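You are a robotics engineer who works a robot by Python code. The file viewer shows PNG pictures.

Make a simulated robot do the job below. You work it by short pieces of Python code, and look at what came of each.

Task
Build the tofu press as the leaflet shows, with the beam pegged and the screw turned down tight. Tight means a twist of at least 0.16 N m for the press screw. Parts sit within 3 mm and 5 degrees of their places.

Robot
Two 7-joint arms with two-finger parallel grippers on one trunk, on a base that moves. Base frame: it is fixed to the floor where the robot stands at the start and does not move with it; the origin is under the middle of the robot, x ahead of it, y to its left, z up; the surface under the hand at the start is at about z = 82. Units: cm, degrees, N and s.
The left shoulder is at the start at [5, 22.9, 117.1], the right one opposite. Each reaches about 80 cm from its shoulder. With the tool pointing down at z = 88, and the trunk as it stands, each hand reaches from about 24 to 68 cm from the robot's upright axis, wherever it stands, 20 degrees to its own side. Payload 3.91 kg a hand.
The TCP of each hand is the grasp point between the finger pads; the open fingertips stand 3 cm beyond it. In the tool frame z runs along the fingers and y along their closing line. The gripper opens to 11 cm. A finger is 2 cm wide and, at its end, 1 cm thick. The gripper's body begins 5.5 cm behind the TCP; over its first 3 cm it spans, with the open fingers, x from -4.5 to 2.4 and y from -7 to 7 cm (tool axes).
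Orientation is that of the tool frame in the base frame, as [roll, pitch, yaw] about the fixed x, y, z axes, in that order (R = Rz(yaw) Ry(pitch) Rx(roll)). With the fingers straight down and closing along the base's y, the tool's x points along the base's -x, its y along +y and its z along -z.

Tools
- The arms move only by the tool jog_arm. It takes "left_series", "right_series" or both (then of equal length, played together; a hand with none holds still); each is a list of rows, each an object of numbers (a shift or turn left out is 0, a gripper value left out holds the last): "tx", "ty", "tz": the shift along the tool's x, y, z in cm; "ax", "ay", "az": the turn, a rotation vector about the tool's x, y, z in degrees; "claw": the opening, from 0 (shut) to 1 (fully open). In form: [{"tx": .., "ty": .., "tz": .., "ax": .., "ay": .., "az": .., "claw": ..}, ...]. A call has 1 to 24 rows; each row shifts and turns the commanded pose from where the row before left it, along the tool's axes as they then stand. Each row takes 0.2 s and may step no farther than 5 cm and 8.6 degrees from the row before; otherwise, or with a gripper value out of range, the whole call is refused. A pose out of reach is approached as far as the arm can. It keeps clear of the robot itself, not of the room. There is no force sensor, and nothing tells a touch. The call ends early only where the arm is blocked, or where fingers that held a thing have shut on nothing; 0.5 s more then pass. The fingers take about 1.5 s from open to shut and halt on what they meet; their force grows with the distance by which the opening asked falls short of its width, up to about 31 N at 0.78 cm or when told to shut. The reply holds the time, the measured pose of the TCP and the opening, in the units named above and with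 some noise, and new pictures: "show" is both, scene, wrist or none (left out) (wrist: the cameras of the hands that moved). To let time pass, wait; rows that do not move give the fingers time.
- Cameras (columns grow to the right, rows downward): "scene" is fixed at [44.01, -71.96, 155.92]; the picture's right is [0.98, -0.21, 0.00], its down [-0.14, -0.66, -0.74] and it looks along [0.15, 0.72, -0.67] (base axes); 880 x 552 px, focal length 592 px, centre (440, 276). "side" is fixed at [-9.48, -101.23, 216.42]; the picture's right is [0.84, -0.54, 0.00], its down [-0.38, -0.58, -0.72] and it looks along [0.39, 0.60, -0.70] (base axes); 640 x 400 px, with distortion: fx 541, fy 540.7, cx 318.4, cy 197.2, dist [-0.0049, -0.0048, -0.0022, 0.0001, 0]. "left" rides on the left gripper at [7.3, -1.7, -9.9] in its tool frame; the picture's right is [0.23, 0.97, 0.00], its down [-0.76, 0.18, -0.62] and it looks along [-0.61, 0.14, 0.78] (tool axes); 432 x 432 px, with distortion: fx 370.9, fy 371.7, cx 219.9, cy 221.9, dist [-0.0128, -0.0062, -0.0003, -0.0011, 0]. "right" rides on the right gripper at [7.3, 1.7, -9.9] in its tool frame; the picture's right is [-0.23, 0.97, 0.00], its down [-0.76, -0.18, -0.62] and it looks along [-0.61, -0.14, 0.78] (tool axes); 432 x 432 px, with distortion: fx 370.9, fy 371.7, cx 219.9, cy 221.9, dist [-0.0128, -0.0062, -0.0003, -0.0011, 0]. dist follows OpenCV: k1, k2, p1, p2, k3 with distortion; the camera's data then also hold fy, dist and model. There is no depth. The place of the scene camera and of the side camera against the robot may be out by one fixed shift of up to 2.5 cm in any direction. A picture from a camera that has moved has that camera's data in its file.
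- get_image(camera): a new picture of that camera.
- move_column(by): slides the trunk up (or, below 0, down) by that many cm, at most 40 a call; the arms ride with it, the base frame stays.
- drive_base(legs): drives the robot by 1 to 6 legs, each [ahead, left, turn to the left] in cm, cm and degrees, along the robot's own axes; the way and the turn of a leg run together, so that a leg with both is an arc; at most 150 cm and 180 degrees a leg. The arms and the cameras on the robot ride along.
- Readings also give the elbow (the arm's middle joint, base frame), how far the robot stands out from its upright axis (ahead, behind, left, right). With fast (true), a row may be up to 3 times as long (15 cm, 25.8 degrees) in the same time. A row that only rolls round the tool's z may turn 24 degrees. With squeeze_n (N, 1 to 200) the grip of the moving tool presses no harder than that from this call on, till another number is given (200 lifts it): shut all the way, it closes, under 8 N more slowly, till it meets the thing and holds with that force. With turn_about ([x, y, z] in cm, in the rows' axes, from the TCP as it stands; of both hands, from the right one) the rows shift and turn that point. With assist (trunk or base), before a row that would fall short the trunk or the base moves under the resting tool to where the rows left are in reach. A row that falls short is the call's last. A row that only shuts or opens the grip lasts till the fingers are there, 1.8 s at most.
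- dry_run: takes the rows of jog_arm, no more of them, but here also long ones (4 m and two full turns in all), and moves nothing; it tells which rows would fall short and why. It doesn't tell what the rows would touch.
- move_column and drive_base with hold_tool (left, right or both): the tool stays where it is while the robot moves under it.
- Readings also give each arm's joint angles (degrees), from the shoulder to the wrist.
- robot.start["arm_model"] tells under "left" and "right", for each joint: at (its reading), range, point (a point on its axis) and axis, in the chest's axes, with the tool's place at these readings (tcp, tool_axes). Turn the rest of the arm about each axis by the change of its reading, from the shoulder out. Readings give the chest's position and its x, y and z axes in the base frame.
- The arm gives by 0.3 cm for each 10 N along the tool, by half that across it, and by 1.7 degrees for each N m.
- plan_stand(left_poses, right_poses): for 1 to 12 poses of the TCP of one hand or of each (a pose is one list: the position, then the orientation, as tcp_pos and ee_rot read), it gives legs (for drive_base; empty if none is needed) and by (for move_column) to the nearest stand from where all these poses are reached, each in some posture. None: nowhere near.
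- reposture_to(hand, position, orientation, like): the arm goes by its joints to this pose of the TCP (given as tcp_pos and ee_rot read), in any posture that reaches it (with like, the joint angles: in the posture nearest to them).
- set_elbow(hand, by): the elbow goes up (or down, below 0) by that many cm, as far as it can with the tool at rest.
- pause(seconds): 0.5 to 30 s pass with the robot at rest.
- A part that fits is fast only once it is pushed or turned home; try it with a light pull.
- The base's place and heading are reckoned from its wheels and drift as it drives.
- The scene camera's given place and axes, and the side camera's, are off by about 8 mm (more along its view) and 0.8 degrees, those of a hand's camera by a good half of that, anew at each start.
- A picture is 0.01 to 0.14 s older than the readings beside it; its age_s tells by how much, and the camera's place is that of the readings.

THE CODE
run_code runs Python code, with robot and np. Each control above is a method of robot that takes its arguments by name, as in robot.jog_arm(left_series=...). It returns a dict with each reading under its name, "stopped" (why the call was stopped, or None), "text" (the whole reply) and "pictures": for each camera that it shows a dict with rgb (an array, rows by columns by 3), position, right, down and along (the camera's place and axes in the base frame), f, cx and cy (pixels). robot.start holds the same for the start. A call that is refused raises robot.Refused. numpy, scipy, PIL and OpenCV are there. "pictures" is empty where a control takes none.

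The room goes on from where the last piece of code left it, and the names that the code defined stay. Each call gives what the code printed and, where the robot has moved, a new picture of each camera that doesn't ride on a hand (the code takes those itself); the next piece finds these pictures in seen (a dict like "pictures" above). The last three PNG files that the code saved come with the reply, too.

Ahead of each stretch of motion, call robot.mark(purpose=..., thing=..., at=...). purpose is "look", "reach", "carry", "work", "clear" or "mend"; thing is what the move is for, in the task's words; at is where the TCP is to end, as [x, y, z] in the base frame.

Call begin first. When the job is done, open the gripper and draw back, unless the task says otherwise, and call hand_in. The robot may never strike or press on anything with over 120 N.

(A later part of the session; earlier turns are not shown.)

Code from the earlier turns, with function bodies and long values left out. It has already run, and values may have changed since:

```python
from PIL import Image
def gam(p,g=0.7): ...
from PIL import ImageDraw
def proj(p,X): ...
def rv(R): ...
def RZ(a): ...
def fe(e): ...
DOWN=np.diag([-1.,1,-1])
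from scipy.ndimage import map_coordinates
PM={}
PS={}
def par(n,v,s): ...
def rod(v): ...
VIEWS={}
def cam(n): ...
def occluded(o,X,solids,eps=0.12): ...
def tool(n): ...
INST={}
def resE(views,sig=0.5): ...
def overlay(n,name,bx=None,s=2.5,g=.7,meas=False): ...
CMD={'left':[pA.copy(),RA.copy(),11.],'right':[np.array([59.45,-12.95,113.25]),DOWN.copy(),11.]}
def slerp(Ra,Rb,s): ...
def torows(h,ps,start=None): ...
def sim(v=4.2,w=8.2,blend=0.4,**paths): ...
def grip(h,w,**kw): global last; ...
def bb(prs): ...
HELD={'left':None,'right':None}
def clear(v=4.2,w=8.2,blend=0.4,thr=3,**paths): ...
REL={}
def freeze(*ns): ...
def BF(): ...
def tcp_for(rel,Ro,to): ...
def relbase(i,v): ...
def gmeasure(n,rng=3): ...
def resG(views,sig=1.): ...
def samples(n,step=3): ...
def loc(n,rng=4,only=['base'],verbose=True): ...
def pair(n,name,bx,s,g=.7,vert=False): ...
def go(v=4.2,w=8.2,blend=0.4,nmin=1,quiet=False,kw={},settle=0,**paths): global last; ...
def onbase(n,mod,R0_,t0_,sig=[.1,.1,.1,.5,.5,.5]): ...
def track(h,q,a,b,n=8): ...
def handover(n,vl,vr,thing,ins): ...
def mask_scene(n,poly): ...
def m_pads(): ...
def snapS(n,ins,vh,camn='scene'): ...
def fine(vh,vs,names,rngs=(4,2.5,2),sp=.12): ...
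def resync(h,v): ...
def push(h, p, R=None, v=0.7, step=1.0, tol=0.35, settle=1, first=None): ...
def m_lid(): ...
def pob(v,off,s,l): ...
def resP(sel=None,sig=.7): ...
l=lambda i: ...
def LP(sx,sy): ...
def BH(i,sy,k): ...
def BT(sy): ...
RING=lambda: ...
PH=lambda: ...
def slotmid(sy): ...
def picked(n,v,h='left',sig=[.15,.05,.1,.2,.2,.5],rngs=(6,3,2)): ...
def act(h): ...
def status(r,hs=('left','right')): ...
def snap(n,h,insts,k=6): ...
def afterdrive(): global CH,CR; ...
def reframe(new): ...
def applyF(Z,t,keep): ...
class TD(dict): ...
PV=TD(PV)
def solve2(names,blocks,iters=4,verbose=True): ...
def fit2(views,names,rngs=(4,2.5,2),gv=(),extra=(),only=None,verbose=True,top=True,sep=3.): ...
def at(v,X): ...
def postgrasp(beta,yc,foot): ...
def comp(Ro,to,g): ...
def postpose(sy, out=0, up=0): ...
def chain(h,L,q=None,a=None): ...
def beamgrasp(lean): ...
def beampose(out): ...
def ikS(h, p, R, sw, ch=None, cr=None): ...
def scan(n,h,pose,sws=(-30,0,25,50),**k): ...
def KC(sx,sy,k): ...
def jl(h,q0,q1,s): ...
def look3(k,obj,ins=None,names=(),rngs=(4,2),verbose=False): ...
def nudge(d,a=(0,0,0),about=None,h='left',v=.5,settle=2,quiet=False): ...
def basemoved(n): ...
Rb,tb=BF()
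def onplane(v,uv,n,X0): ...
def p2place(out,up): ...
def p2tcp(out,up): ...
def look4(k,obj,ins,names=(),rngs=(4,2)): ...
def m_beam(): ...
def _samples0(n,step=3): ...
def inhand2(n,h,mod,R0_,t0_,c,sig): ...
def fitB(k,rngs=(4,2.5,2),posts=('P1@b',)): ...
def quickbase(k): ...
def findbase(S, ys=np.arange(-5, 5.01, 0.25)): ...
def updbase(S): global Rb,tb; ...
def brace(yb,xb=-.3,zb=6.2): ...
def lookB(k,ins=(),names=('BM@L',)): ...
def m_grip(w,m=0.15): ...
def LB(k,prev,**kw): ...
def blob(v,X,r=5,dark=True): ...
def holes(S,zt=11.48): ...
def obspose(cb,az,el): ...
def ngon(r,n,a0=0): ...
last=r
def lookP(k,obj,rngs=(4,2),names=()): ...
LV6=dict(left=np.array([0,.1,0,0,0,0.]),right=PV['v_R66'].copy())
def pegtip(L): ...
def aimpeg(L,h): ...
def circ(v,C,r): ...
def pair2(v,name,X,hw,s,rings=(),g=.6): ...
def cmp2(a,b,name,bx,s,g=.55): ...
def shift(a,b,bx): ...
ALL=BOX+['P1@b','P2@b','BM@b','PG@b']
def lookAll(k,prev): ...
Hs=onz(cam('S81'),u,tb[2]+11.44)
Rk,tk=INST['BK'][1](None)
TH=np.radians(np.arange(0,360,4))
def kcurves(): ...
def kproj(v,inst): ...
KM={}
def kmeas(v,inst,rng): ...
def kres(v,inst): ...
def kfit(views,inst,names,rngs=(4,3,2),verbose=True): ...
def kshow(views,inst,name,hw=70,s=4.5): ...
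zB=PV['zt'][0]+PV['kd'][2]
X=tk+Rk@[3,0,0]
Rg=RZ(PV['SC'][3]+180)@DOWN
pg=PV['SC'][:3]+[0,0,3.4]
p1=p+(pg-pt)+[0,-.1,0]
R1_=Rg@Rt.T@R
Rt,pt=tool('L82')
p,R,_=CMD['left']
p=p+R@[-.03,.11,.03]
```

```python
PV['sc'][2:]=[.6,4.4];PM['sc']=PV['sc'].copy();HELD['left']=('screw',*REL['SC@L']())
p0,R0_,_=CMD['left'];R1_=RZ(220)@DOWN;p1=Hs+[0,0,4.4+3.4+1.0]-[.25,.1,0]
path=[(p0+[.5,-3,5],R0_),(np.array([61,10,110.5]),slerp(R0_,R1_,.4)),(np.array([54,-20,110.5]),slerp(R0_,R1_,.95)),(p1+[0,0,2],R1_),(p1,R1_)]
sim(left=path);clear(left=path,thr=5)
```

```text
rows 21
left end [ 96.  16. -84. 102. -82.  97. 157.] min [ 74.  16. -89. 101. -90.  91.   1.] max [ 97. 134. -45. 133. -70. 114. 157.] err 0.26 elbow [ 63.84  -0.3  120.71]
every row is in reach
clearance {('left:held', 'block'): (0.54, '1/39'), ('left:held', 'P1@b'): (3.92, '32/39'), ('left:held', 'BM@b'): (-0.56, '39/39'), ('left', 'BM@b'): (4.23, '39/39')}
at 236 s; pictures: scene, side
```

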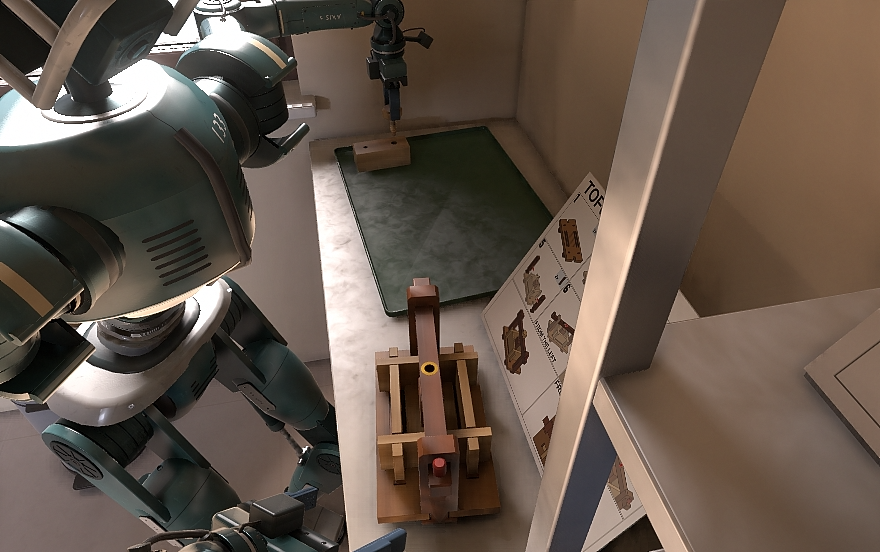

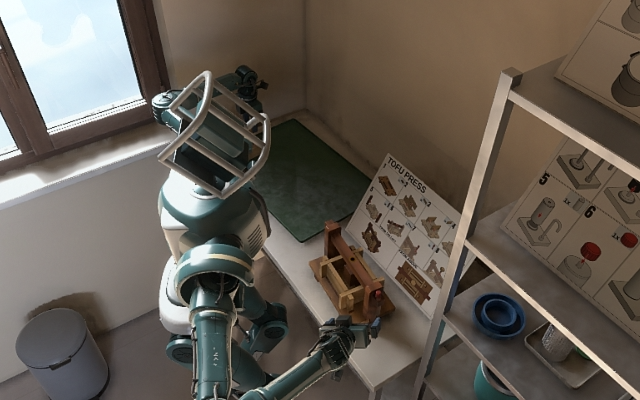

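```python
path=[(p0+[1,-3,3.5],R0_),(np.array([64.5,14,104]),slerp(R0_,R1_,.35)),(np.array([57,-17,110.]),slerp(R0_,R1_,.9)),(p1+[0,0,2.5],R1_),(p1,R1_)]
sim(left=path);clear(left=path,thr=5)
go(left=path,settle=2)
LV6['left']=np.array([.25,.1,0,0,0,.4]);LV6['right']=PV['v_R81'].copy()
lookP(84,'SC@L',rngs=(6,3,2))
overlay('L84','a.png',s=2.3);pair2('R84','b.png',Hs+[0,0,2.5],(36,60),8.5,[(Hs,.62)]);pair2('S84','c.png',Hs+[0,0,2],(26,32),12,[(Hs,.62)])
```

```text
rows 20
left end [ 98.  16. -85. 102. -81.  95. 157.] min [ 81.  16. -89. 101. -90.  90.   2.] max [ 99. 133. -64. 131. -77. 108. 157.] err 0.0 elbow [ 63.78  -0.18 121.44]
every row is in reach
clearance {('left:held', 'block'): (0.42, '1/39'), ('left:held', 'BM@b'): (-0.56, '39/39'), ('left:held', 'P1@b'): (2.97, '31/39'), ('left', 'BM@b'): (4.23, '39/39')}
left p [ 52.14 -27.86 105.71] err [ 0.14 -0.16  0.32] fk err [ 0.18 -0.16  0.27] rot err [-0.06  0.08 -0.3 ] w 4.05 
   q [98.5, 16.1, -85.5, 101.4, -80.6, 95.0, 156.2] elbow [63.59, -0.05, 121.5]
t 240.7 chest [18.64, -8.02, 116.99] stopped None
84 {'left': array([ 0.28,  0.4 , -0.08, -0.24,  0.32,  0.31]), 'right': array([ 0.22, -0.09, -0.12, -0.06, -0.01,  0.31])} {'L84': (527, 0.45), 'R84': (1040, 0.39)}
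at 241 s; pictures: scene, side, a.png, b.png, c.png
```

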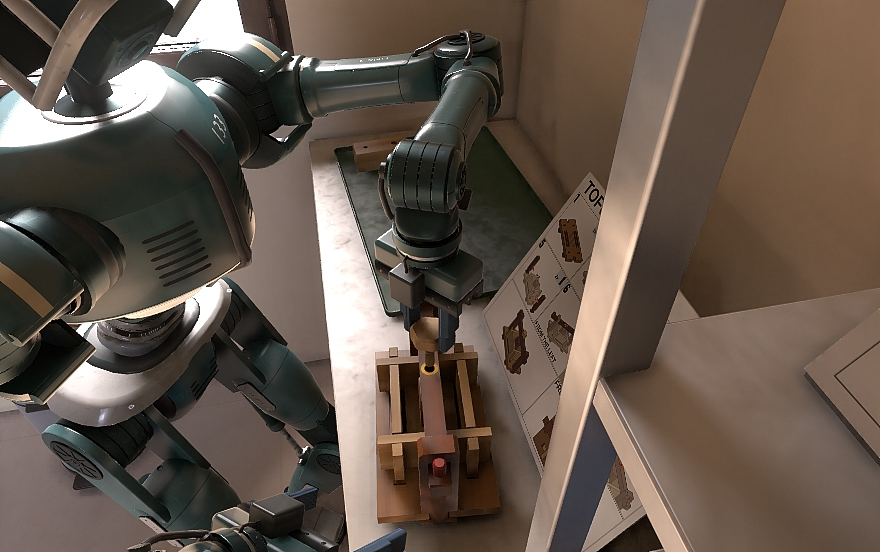

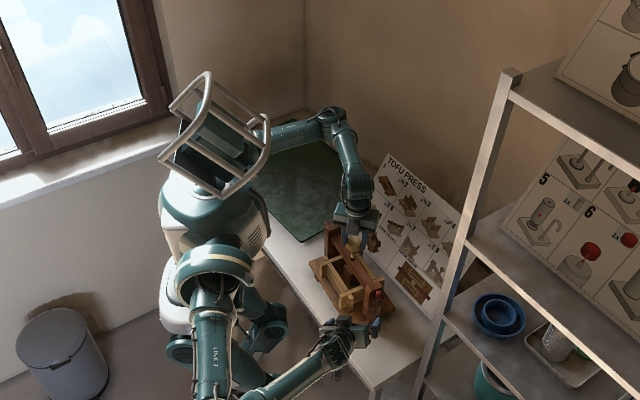

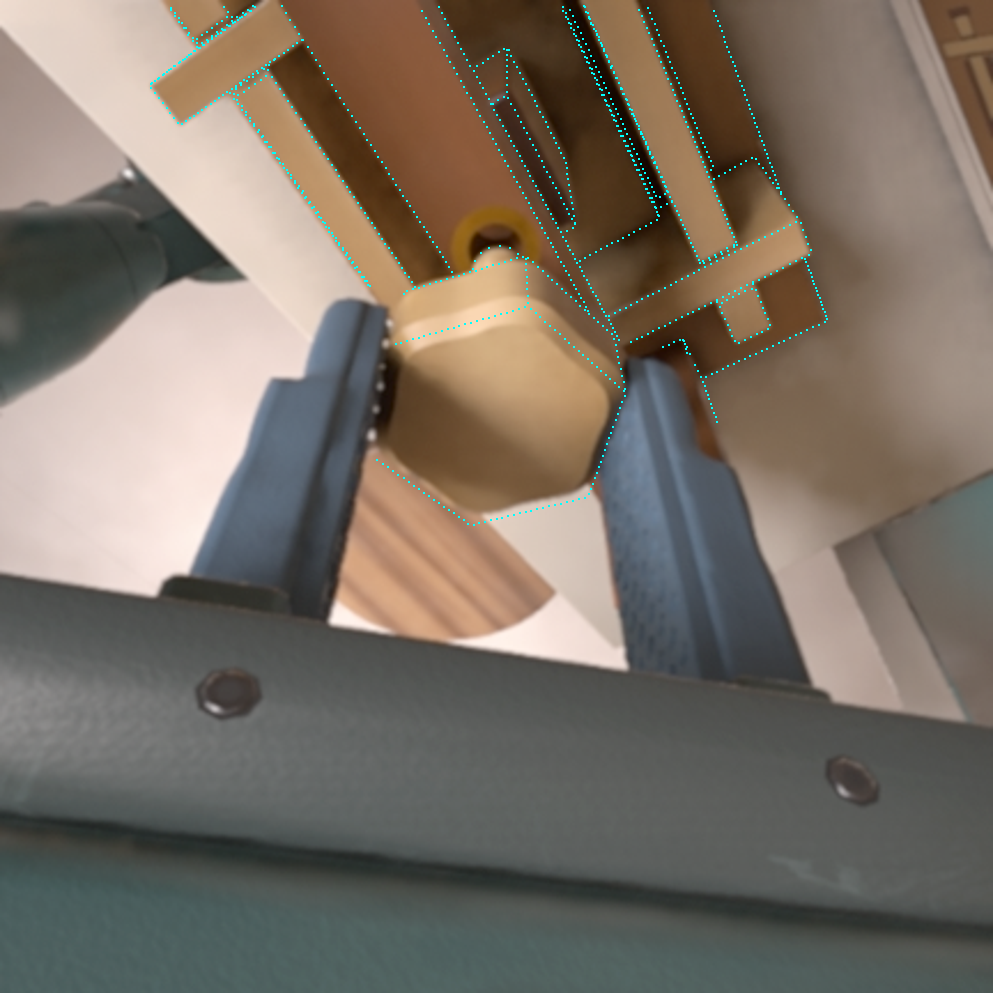

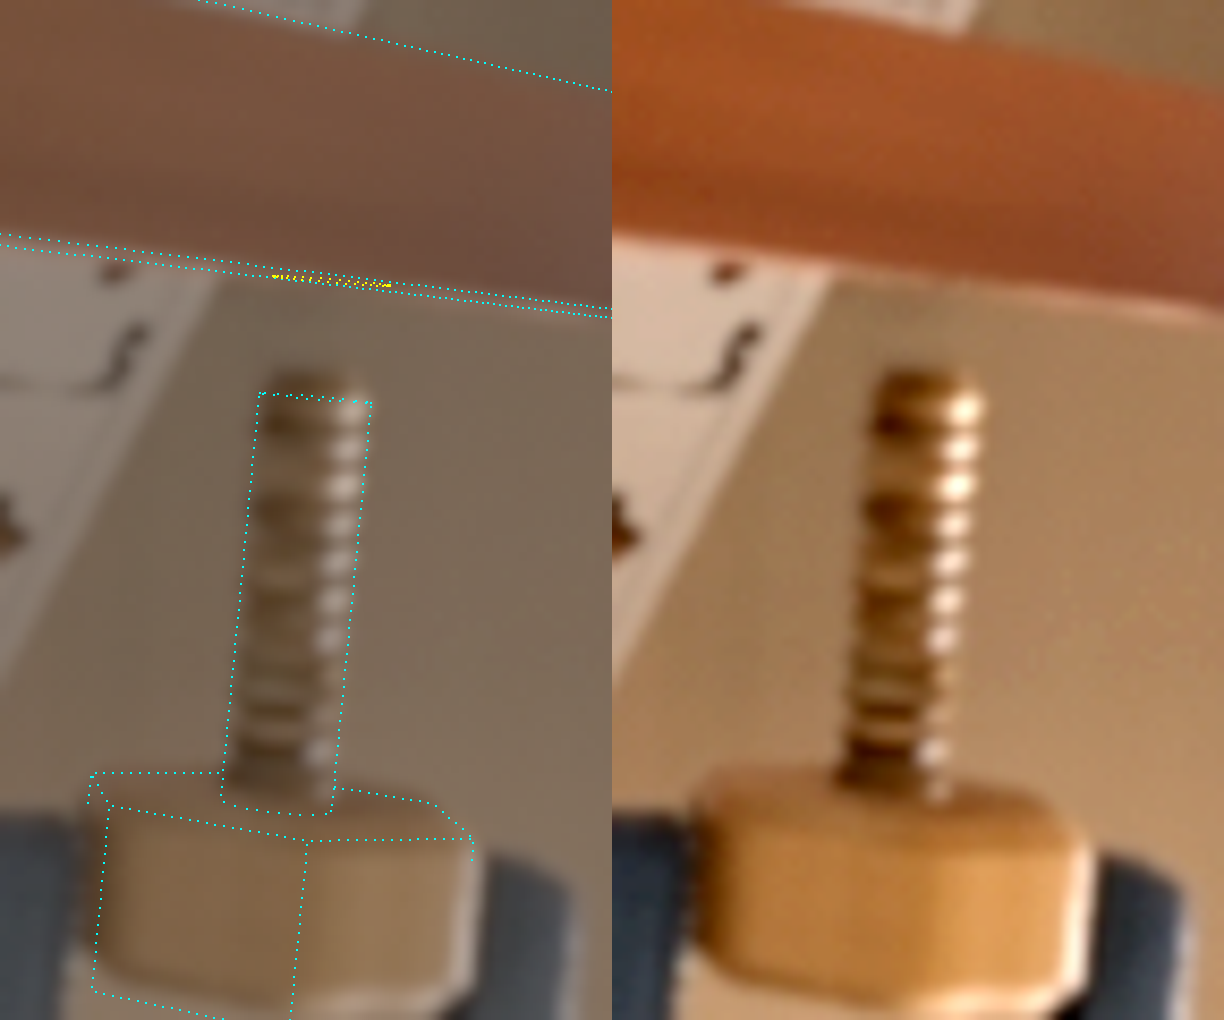

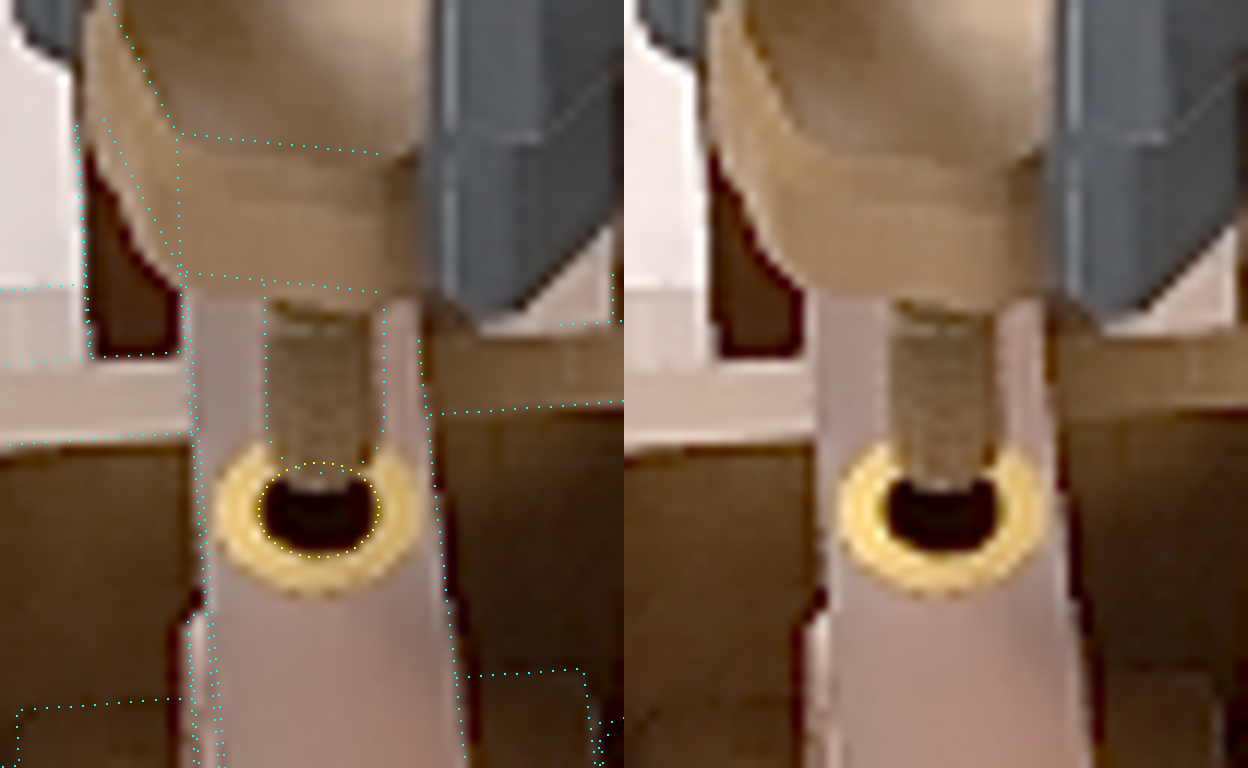

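```python
PV['sc'][3]=PM['sc'][3]=4.55;PV['SC@L'][2]+=.1
def sctip(L): R,t=INST['SC@L'][1](L);return t-R[:,2]*PV['sc'][3],R
X,R=sctip('L84');print(Rb.T@(X-Hs),np.degrees(Rb.T@R[:,2])[:2])
d=Hs-X+Rb@[.04,.03,0];p,Rc,_=CMD['left'];e0=act('left')-p
a=np.degrees(np.cross(tool('L84')[0][:,2],[0,0,-1.]));print('tool tilt',a);Q=rod(a*.6);p=X+Q@(p-X);Rc=Q@Rc
robot.mark(purpose='work',thing='press screw into the nut',at=(Hs+[0,0,3.7]).tolist())
go(left=[(p+[d[0],d[1],-.35],Rc),(p+[d[0],d[1],d[2]-.35],Rc)],v=.35,settle=2)
lookP(85,'SC@L');X,R=sctip('L85');print(Rb.T@(X-Hs),np.degrees(Rb.T@R[:,2])[:2],act('left')-CMD['left'][0]-e0)
pair2('R85','b.png',Hs+[0,0,2.5],(36,60),8.5,[(Hs,.62)]);pair2('S85','c.png',Hs+[0,0,2],(26,32),12,[(Hs,.62)])
```

```text
[0.09 0.04 1.01] [0.5  0.53]
tool tilt [ 0.27 -0.47  0.  ]
left p [ 51.94 -27.71 104.01] err [ 0.03  0.01 -0.02] fk err [-0.01  0.    0.18] rot err [-0.06 -0.15  0.1 ] w 4.05 
   q [97.3, 16.1, -86.7, 102.6, -82.2, 93.9, 157.4] elbow [63.73, -0.22, 120.87]
t 243.0 chest [18.66, -8.01, 116.99] stopped None
85 {'left': array([ 0.66,  0.38, -0.16, -0.36,  1.21,  0.18]), 'right': array([ 0.25, -0.12, -0.09,  0.11,  0.29,  0.26])} {'L85': (572, 0.73), 'R85': (1044, 0.46)}
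[ 0.01  0.15 -0.5 ] [0.86 0.55] [-0.18  0.16 -0.1 ]
at 243 s; pictures: scene, side, b.png, c.png
```

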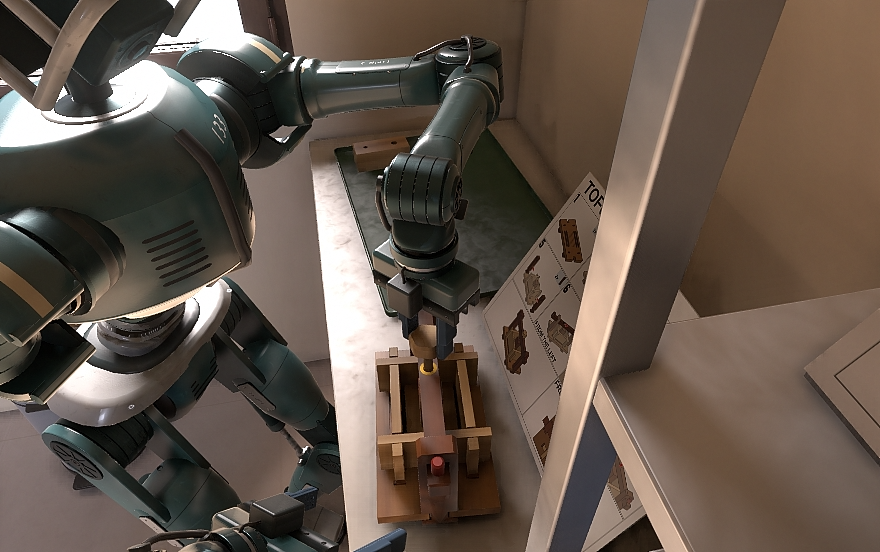

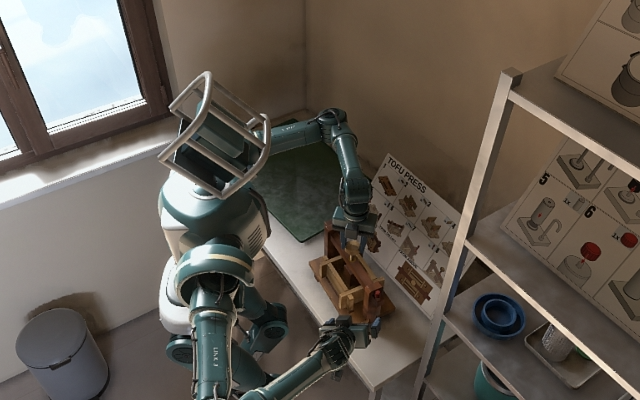

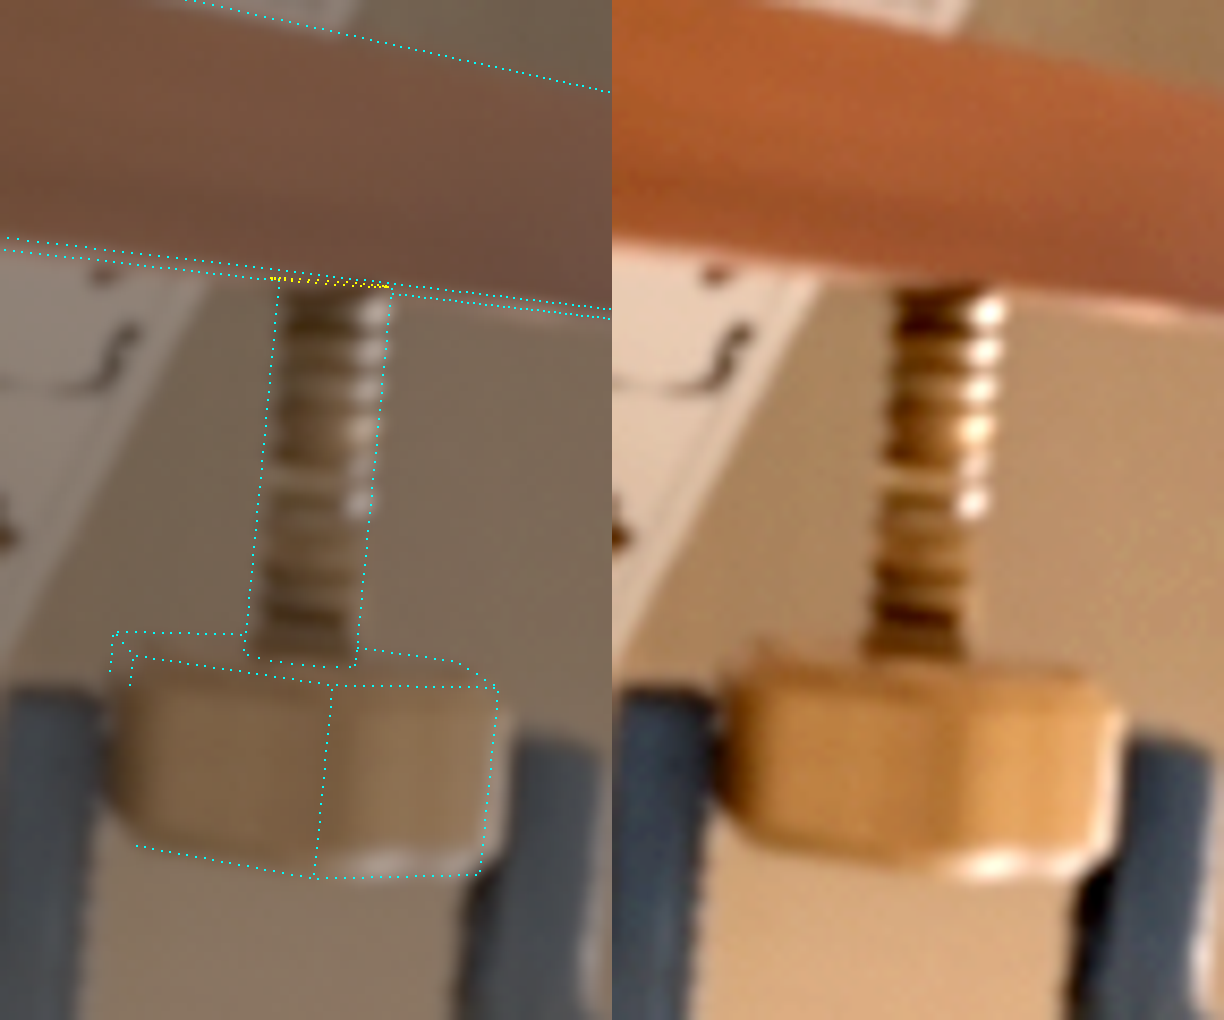

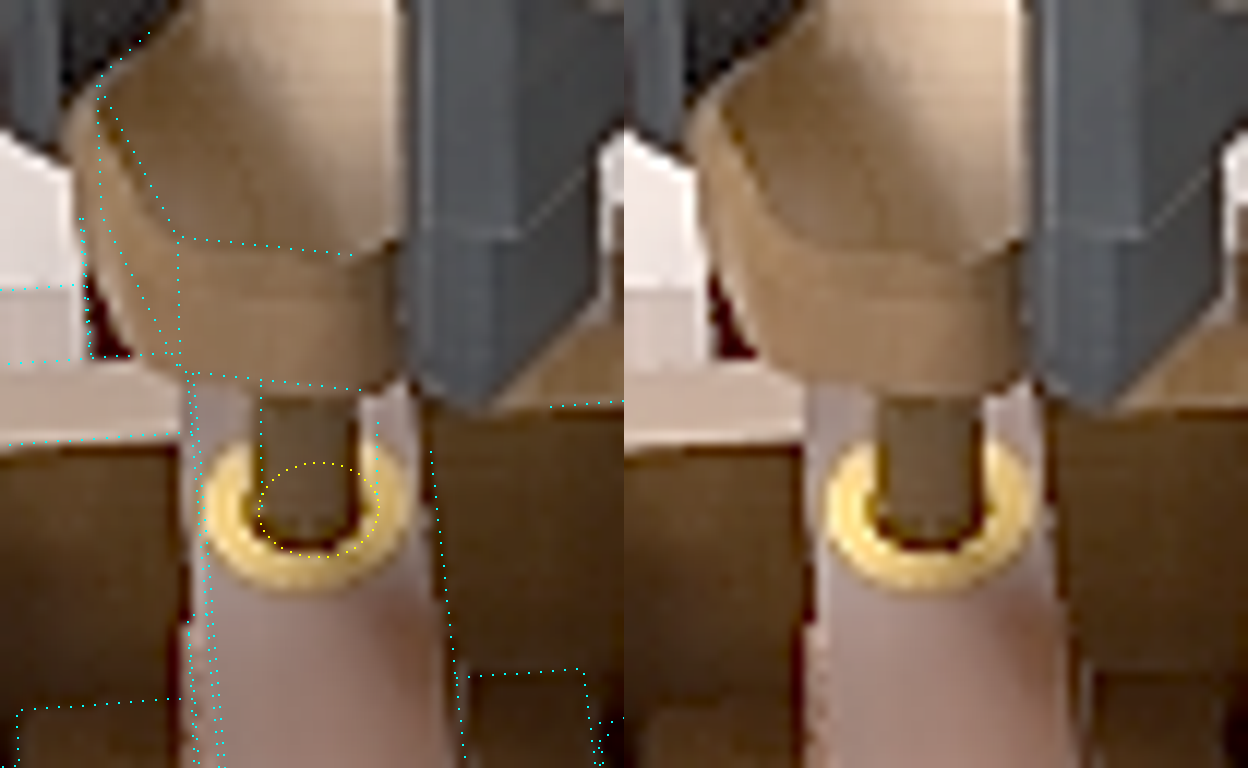

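```python
SB=dict(postR=(416,432,460,492),beam=(420,385,448,425),base=(370,470,415,530),baseR=(465,470,505,525))
RB=dict(beam=(136,142,160,190),post=(205,205,235,228),walls=(275,20,360,130),mid=(240,155,275,205),far=(330,170,375,230),leaf=(40,30,130,120))
def qlook(k,n=4):
    snap(f'S{k}','scene',ALL,n);snap(f'R{k}','right',ALL,n)
    s={m:shift('S84',f'S{k}',b) for m,b in SB.items()};r={m:shift('R84',f'R{k}',b) for m,b in RB.items()};lf=r['leaf'][0]
    print(k,'err',act('left')-CMD['left'][0],'rot',np.degrees(rv(fe(last['left_ee_rot'])@CMD['left'][1].T)),'j7',last['left_joint angles'][6],'w',last['left_width'],'z',round(act('left')[2],2))
    print('   scene cm',{m:(v[0]*[.115,-.14]).round(2).tolist() if v else None for m,v in s.items()},'\n   right px',{m:(v[0]-lf).round(1).tolist() if v else None for m,v in r.items() if m!='leaf'})
qlook('85b')
nudge([.13,-.06,-.3],v=.15,settle=2,quiet=True);qlook(86)
print('knob',shift('R85','R86',(255,245,310,275)))
cmp2('R85','R86','a.png',(245,140,320,300),6)
```

```text
85b err [-0.01  0.    0.18] rot [-0.06 -0.15  0.1 ] j7 157.4 w 4.05 z 104.21
   scene cm {'postR': [-0.15, 0.02], 'beam': [-0.08, -0.39], 'base': [0.01, 0.01], 'baseR': [0.02, -0.02]} 
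   right px {'beam': [0.8, 0.6], 'post': [1.1, 0.1], 'walls': [0.1, -0.0], 'mid': [-0.1, 0.3], 'far': [1.2, 0.2]}
86 err [ 0.05 -0.1   0.4 ] rot [-0.03  0.13  0.  ] j7 157.0 w 4.05 z 104.13
   scene cm {'postR': [-0.02, -0.12], 'beam': [-0.01, -0.19], 'base': [0.0, 0.0], 'baseR': [0.0, -0.0]} 
   right px {'beam': [-1.0, 0.3], 'post': [-1.3, 0.2], 'walls': [-0.1, 0.0], 'mid': [0.1, 0.3], 'far': [-0.3, 0.2]}
knob (array([-2.34, -0.26]), 0.977)
at 244 s; pictures: scene, side, a.png
```

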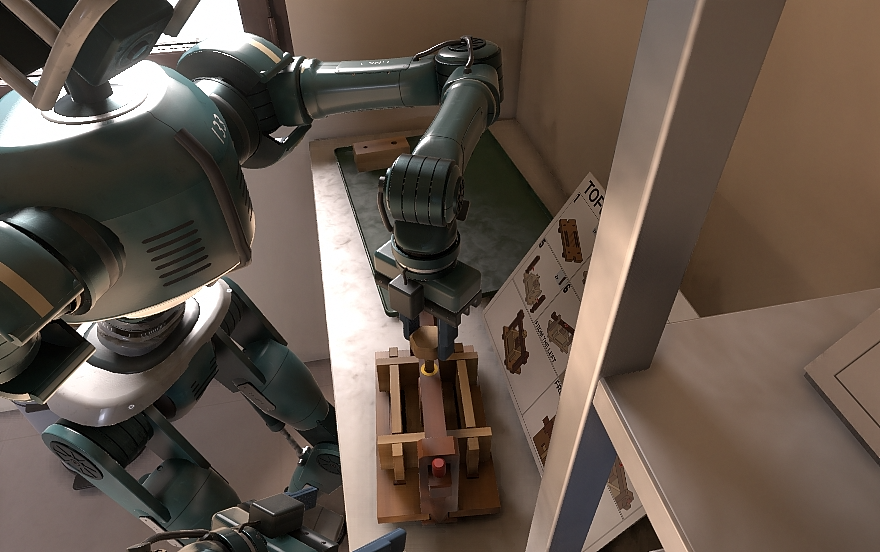

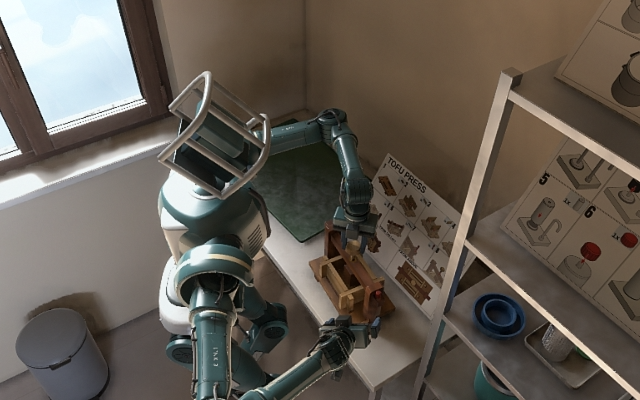

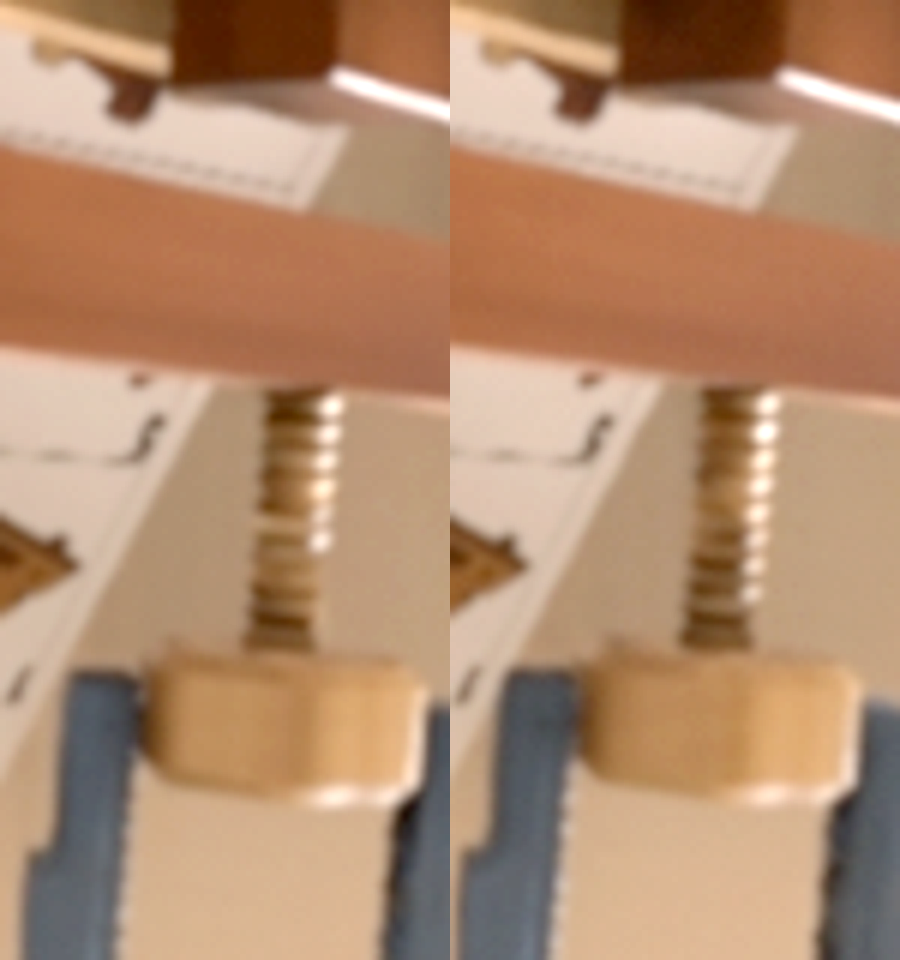

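```python
def turn(deg,dz=0.,dxy=(0,0),rate=20.,settle=1,w=None):
    # clockwise from above is positive; about the upright through the TCP
    global last
    p,R,w0=CMD['left'];w=w0 if w is None else w;n=2
    while True:
        sp=np.minimum(1,np.minimum((np.arange(n)+1)/2,(n-np.arange(n))/2.))
        if sp.sum()*rate>=abs(deg): break
        n+=1
    u=list(np.cumsum(sp)/sp.sum())+[1]*settle;d=Rb@[dxy[0],dxy[1],-dz]
    ps=[(p+d*s,R@RZ(deg*s),w0+(w-w0)*s) for s in u]
    r=robot.jog_arm(left_series=torows('left',ps),fast=True);last=r;CMD['left']=list(ps[-1])
    if r['stopped']: print(r['text']);raise RuntimeError(r['stopped'])
    return r
print(CMD['left'][1][:,2])
p,R,_=CMD['left'];print(robot.dry_run(left_series=[dict(az=20.)]*15)['text'])
robot.mark(purpose='work',thing='turn the press screw down',at=(Hs+[0,0,3.7]).tolist())
turn(120,.13,(0,.08),rate=15);qlook(87);cmp2('R86','R87','a.png',(245,140,320,300),6)
```

```text
[ 0.  0. -1.]
every row is in reach
87 err [0.03 0.01 0.28] rot [-0.39 -0.16  0.1 ] j7 37.6 w 4.05 z 103.88
   scene cm {'postR': [-0.06, 0.06], 'beam': [-0.02, -0.37], 'base': [0.0, 0.0], 'baseR': [0.0, -0.02]} 
   right px {'beam': [0.7, 0.2], 'post': [0.7, -0.0], 'walls': [-0.0, 0.0], 'mid': [-0.1, 0.2], 'far': [0.4, 0.0]}
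at 247 s; pictures: scene, side, a.png
```

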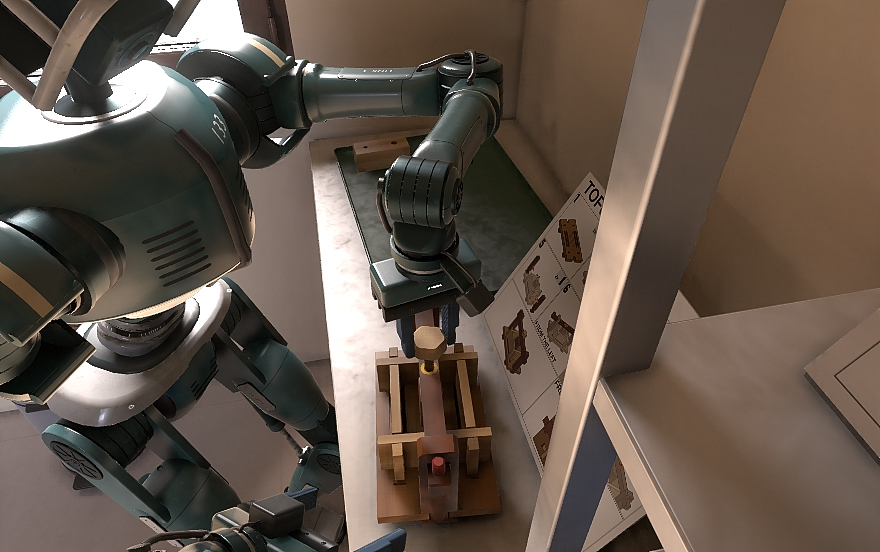

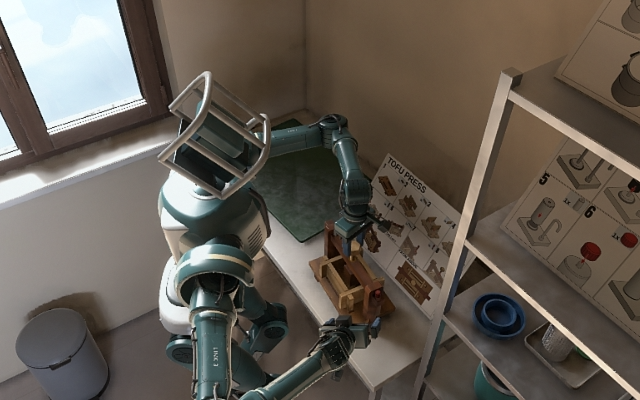

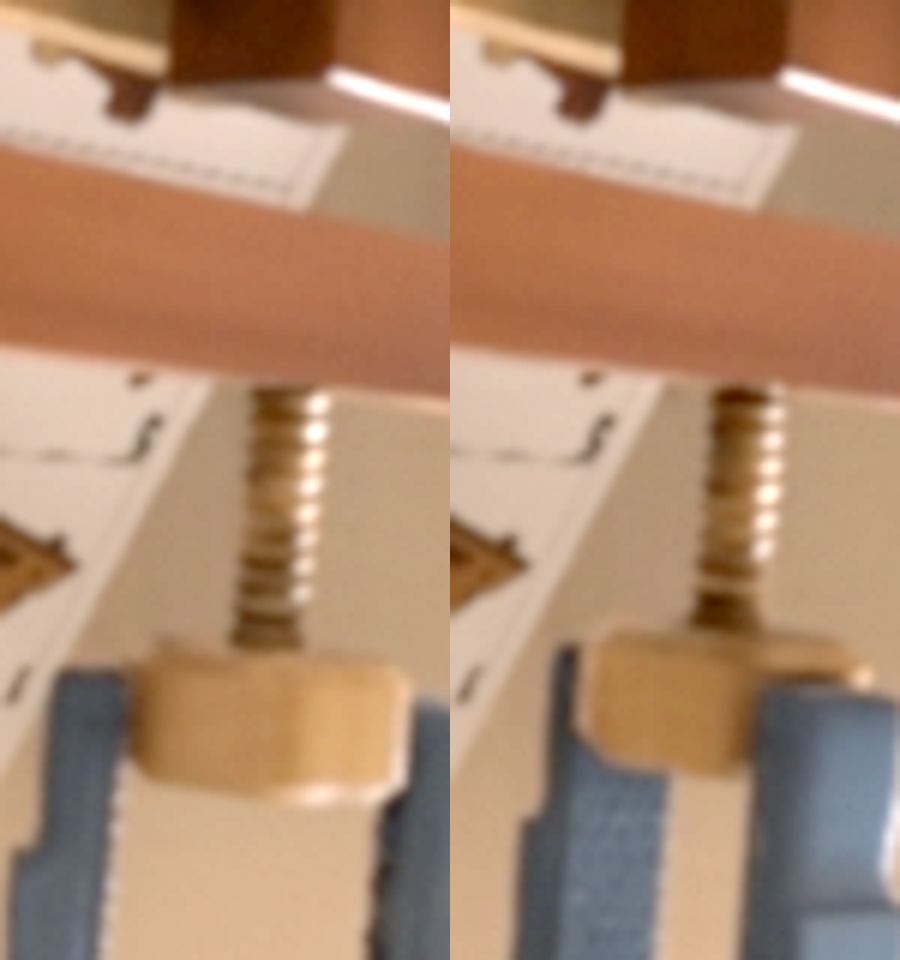

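```python
turn(180,.45,(0.02,-.03),rate=20);qlook(88);cmp2('R86','R88','a.png',(245,140,320,300),6)
lookP(89,'SC@L');X,R=sctip('L89');print(Rb.T@(X-Hs),np.degrees(Rb.T@R[:,2])[:2]);pair2('R89','b.png',Hs+[0,0,2.5],(36,60),8.5,[(Hs,.62)])
```

```text
88 err [0.03 0.03 0.35] rot [-0.36  0.25  0.1 ] j7 -142.2 w 4.05 z 103.5
   scene cm {'postR': [-0.04, 0.0], 'beam': [-0.01, -0.25], 'base': [-0.0, 0.0], 'baseR': [-0.01, -0.01]} 
   right px {'beam': [0.2, 0.2], 'post': [-0.1, -0.0], 'walls': [0.1, -0.0], 'mid': [0.2, 0.2], 'far': [0.1, 0.2]}
89 {'left': array([ 0.2 ,  0.43, -0.17, -0.4 ,  0.21,  0.35]), 'right': array([ 0.24, -0.1 , -0.08, -0.02,  0.07,  0.31])} {'L89': (539, 0.34), 'R89': (1057, 0.44)}
[ 0.    0.12 -1.27] [-0.09  0.83]
at 249 s; pictures: scene, side, a.png, b.png
```

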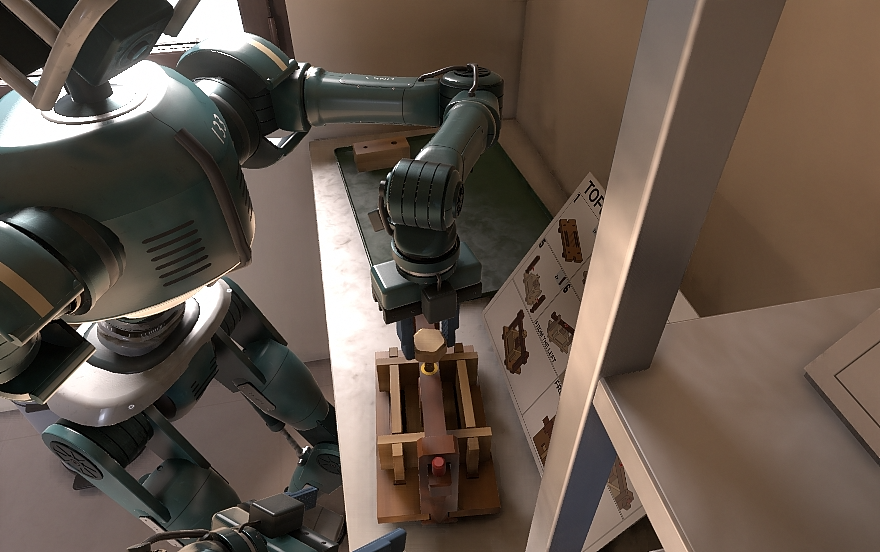

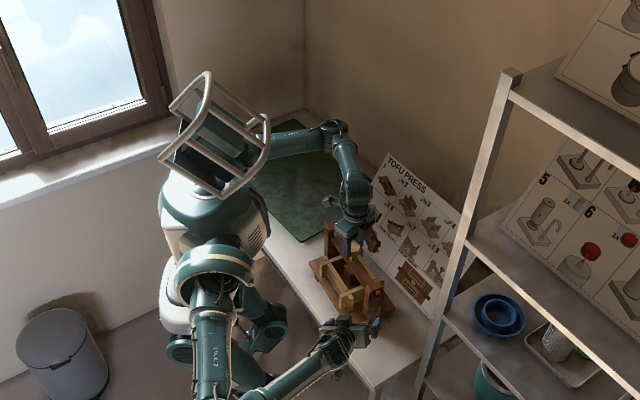

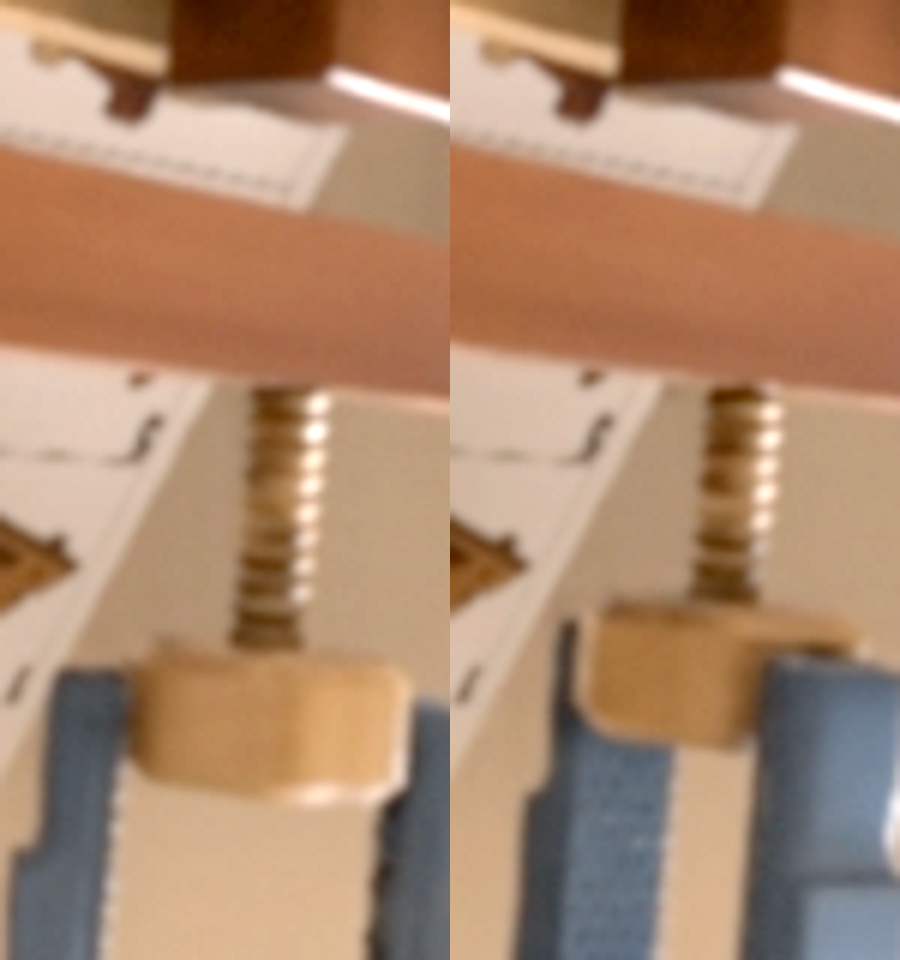

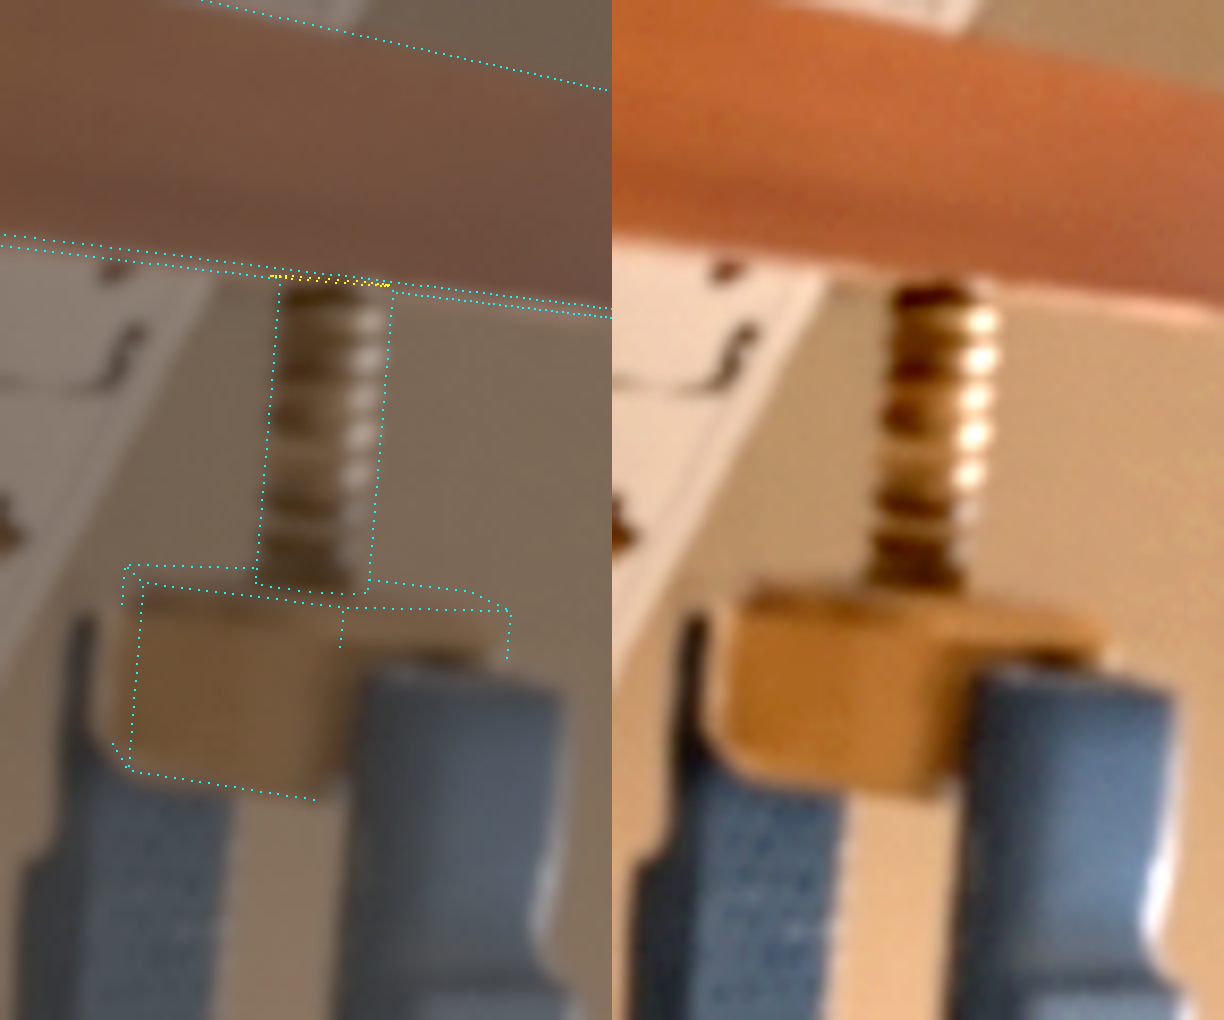

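```python
grip('left',5.5)
turn(-300,-.12,rate=25,settle=0);qlook(90)
def knobinhand(k):
    inhand2('SC@L','left','screw',np.diag([1.,-1,-1]),[0,0,3.42],[0,0,2.2],[.15,.15,.2,.3,.5,3]);snap(f'L{k}','left',['SC@L'],4)
    r=kfit([f'L{k}'],'SC@L',['SC@L'],rngs=(6,4,2),verbose=False);print('knob in hand',PV['SC@L'],r)
knobinhand(90);kshow(['L90'],'SC@L','a.png',hw=100);cmp2('R88','R90','b.png',(245,140,320,300),6)
```

```text
left p [ 51.98 -27.78 103.25] err [-0.07 -0.03  0.1 ] fk err [-0.01  0.02  0.13] rot err [0.05 0.22 0.1 ] w 5.46 
   q [89.8, 15.5, -80.3, 102.5, -88.0, 99.8, -142.3] elbow [64.05, -0.5, 117.08]
t 249.4 chest [18.65, -8.0, 116.98] stopped None
90 err [ 0.02 -0.01  0.15] rot [-0.11  0.06  0.3 ] j7 157.5 w 5.46 z 103.42
   scene cm {'postR': [-0.04, 0.01], 'beam': [-0.0, -0.19], 'base': [0.0, 0.0], 'baseR': [0.0, -0.0]} 
   right px {'beam': [0.3, 0.1], 'post': [-0.1, 0.0], 'walls': [0.1, -0.0], 'mid': [0.0, 0.1], 'far': [0.3, 0.1]}
knob in hand [ 0.06  0.04 -0.16  0.03  0.14 -0.06] {'L90': (123, 0.16)}
at 252 s; pictures: scene, side, a.png, b.png
```

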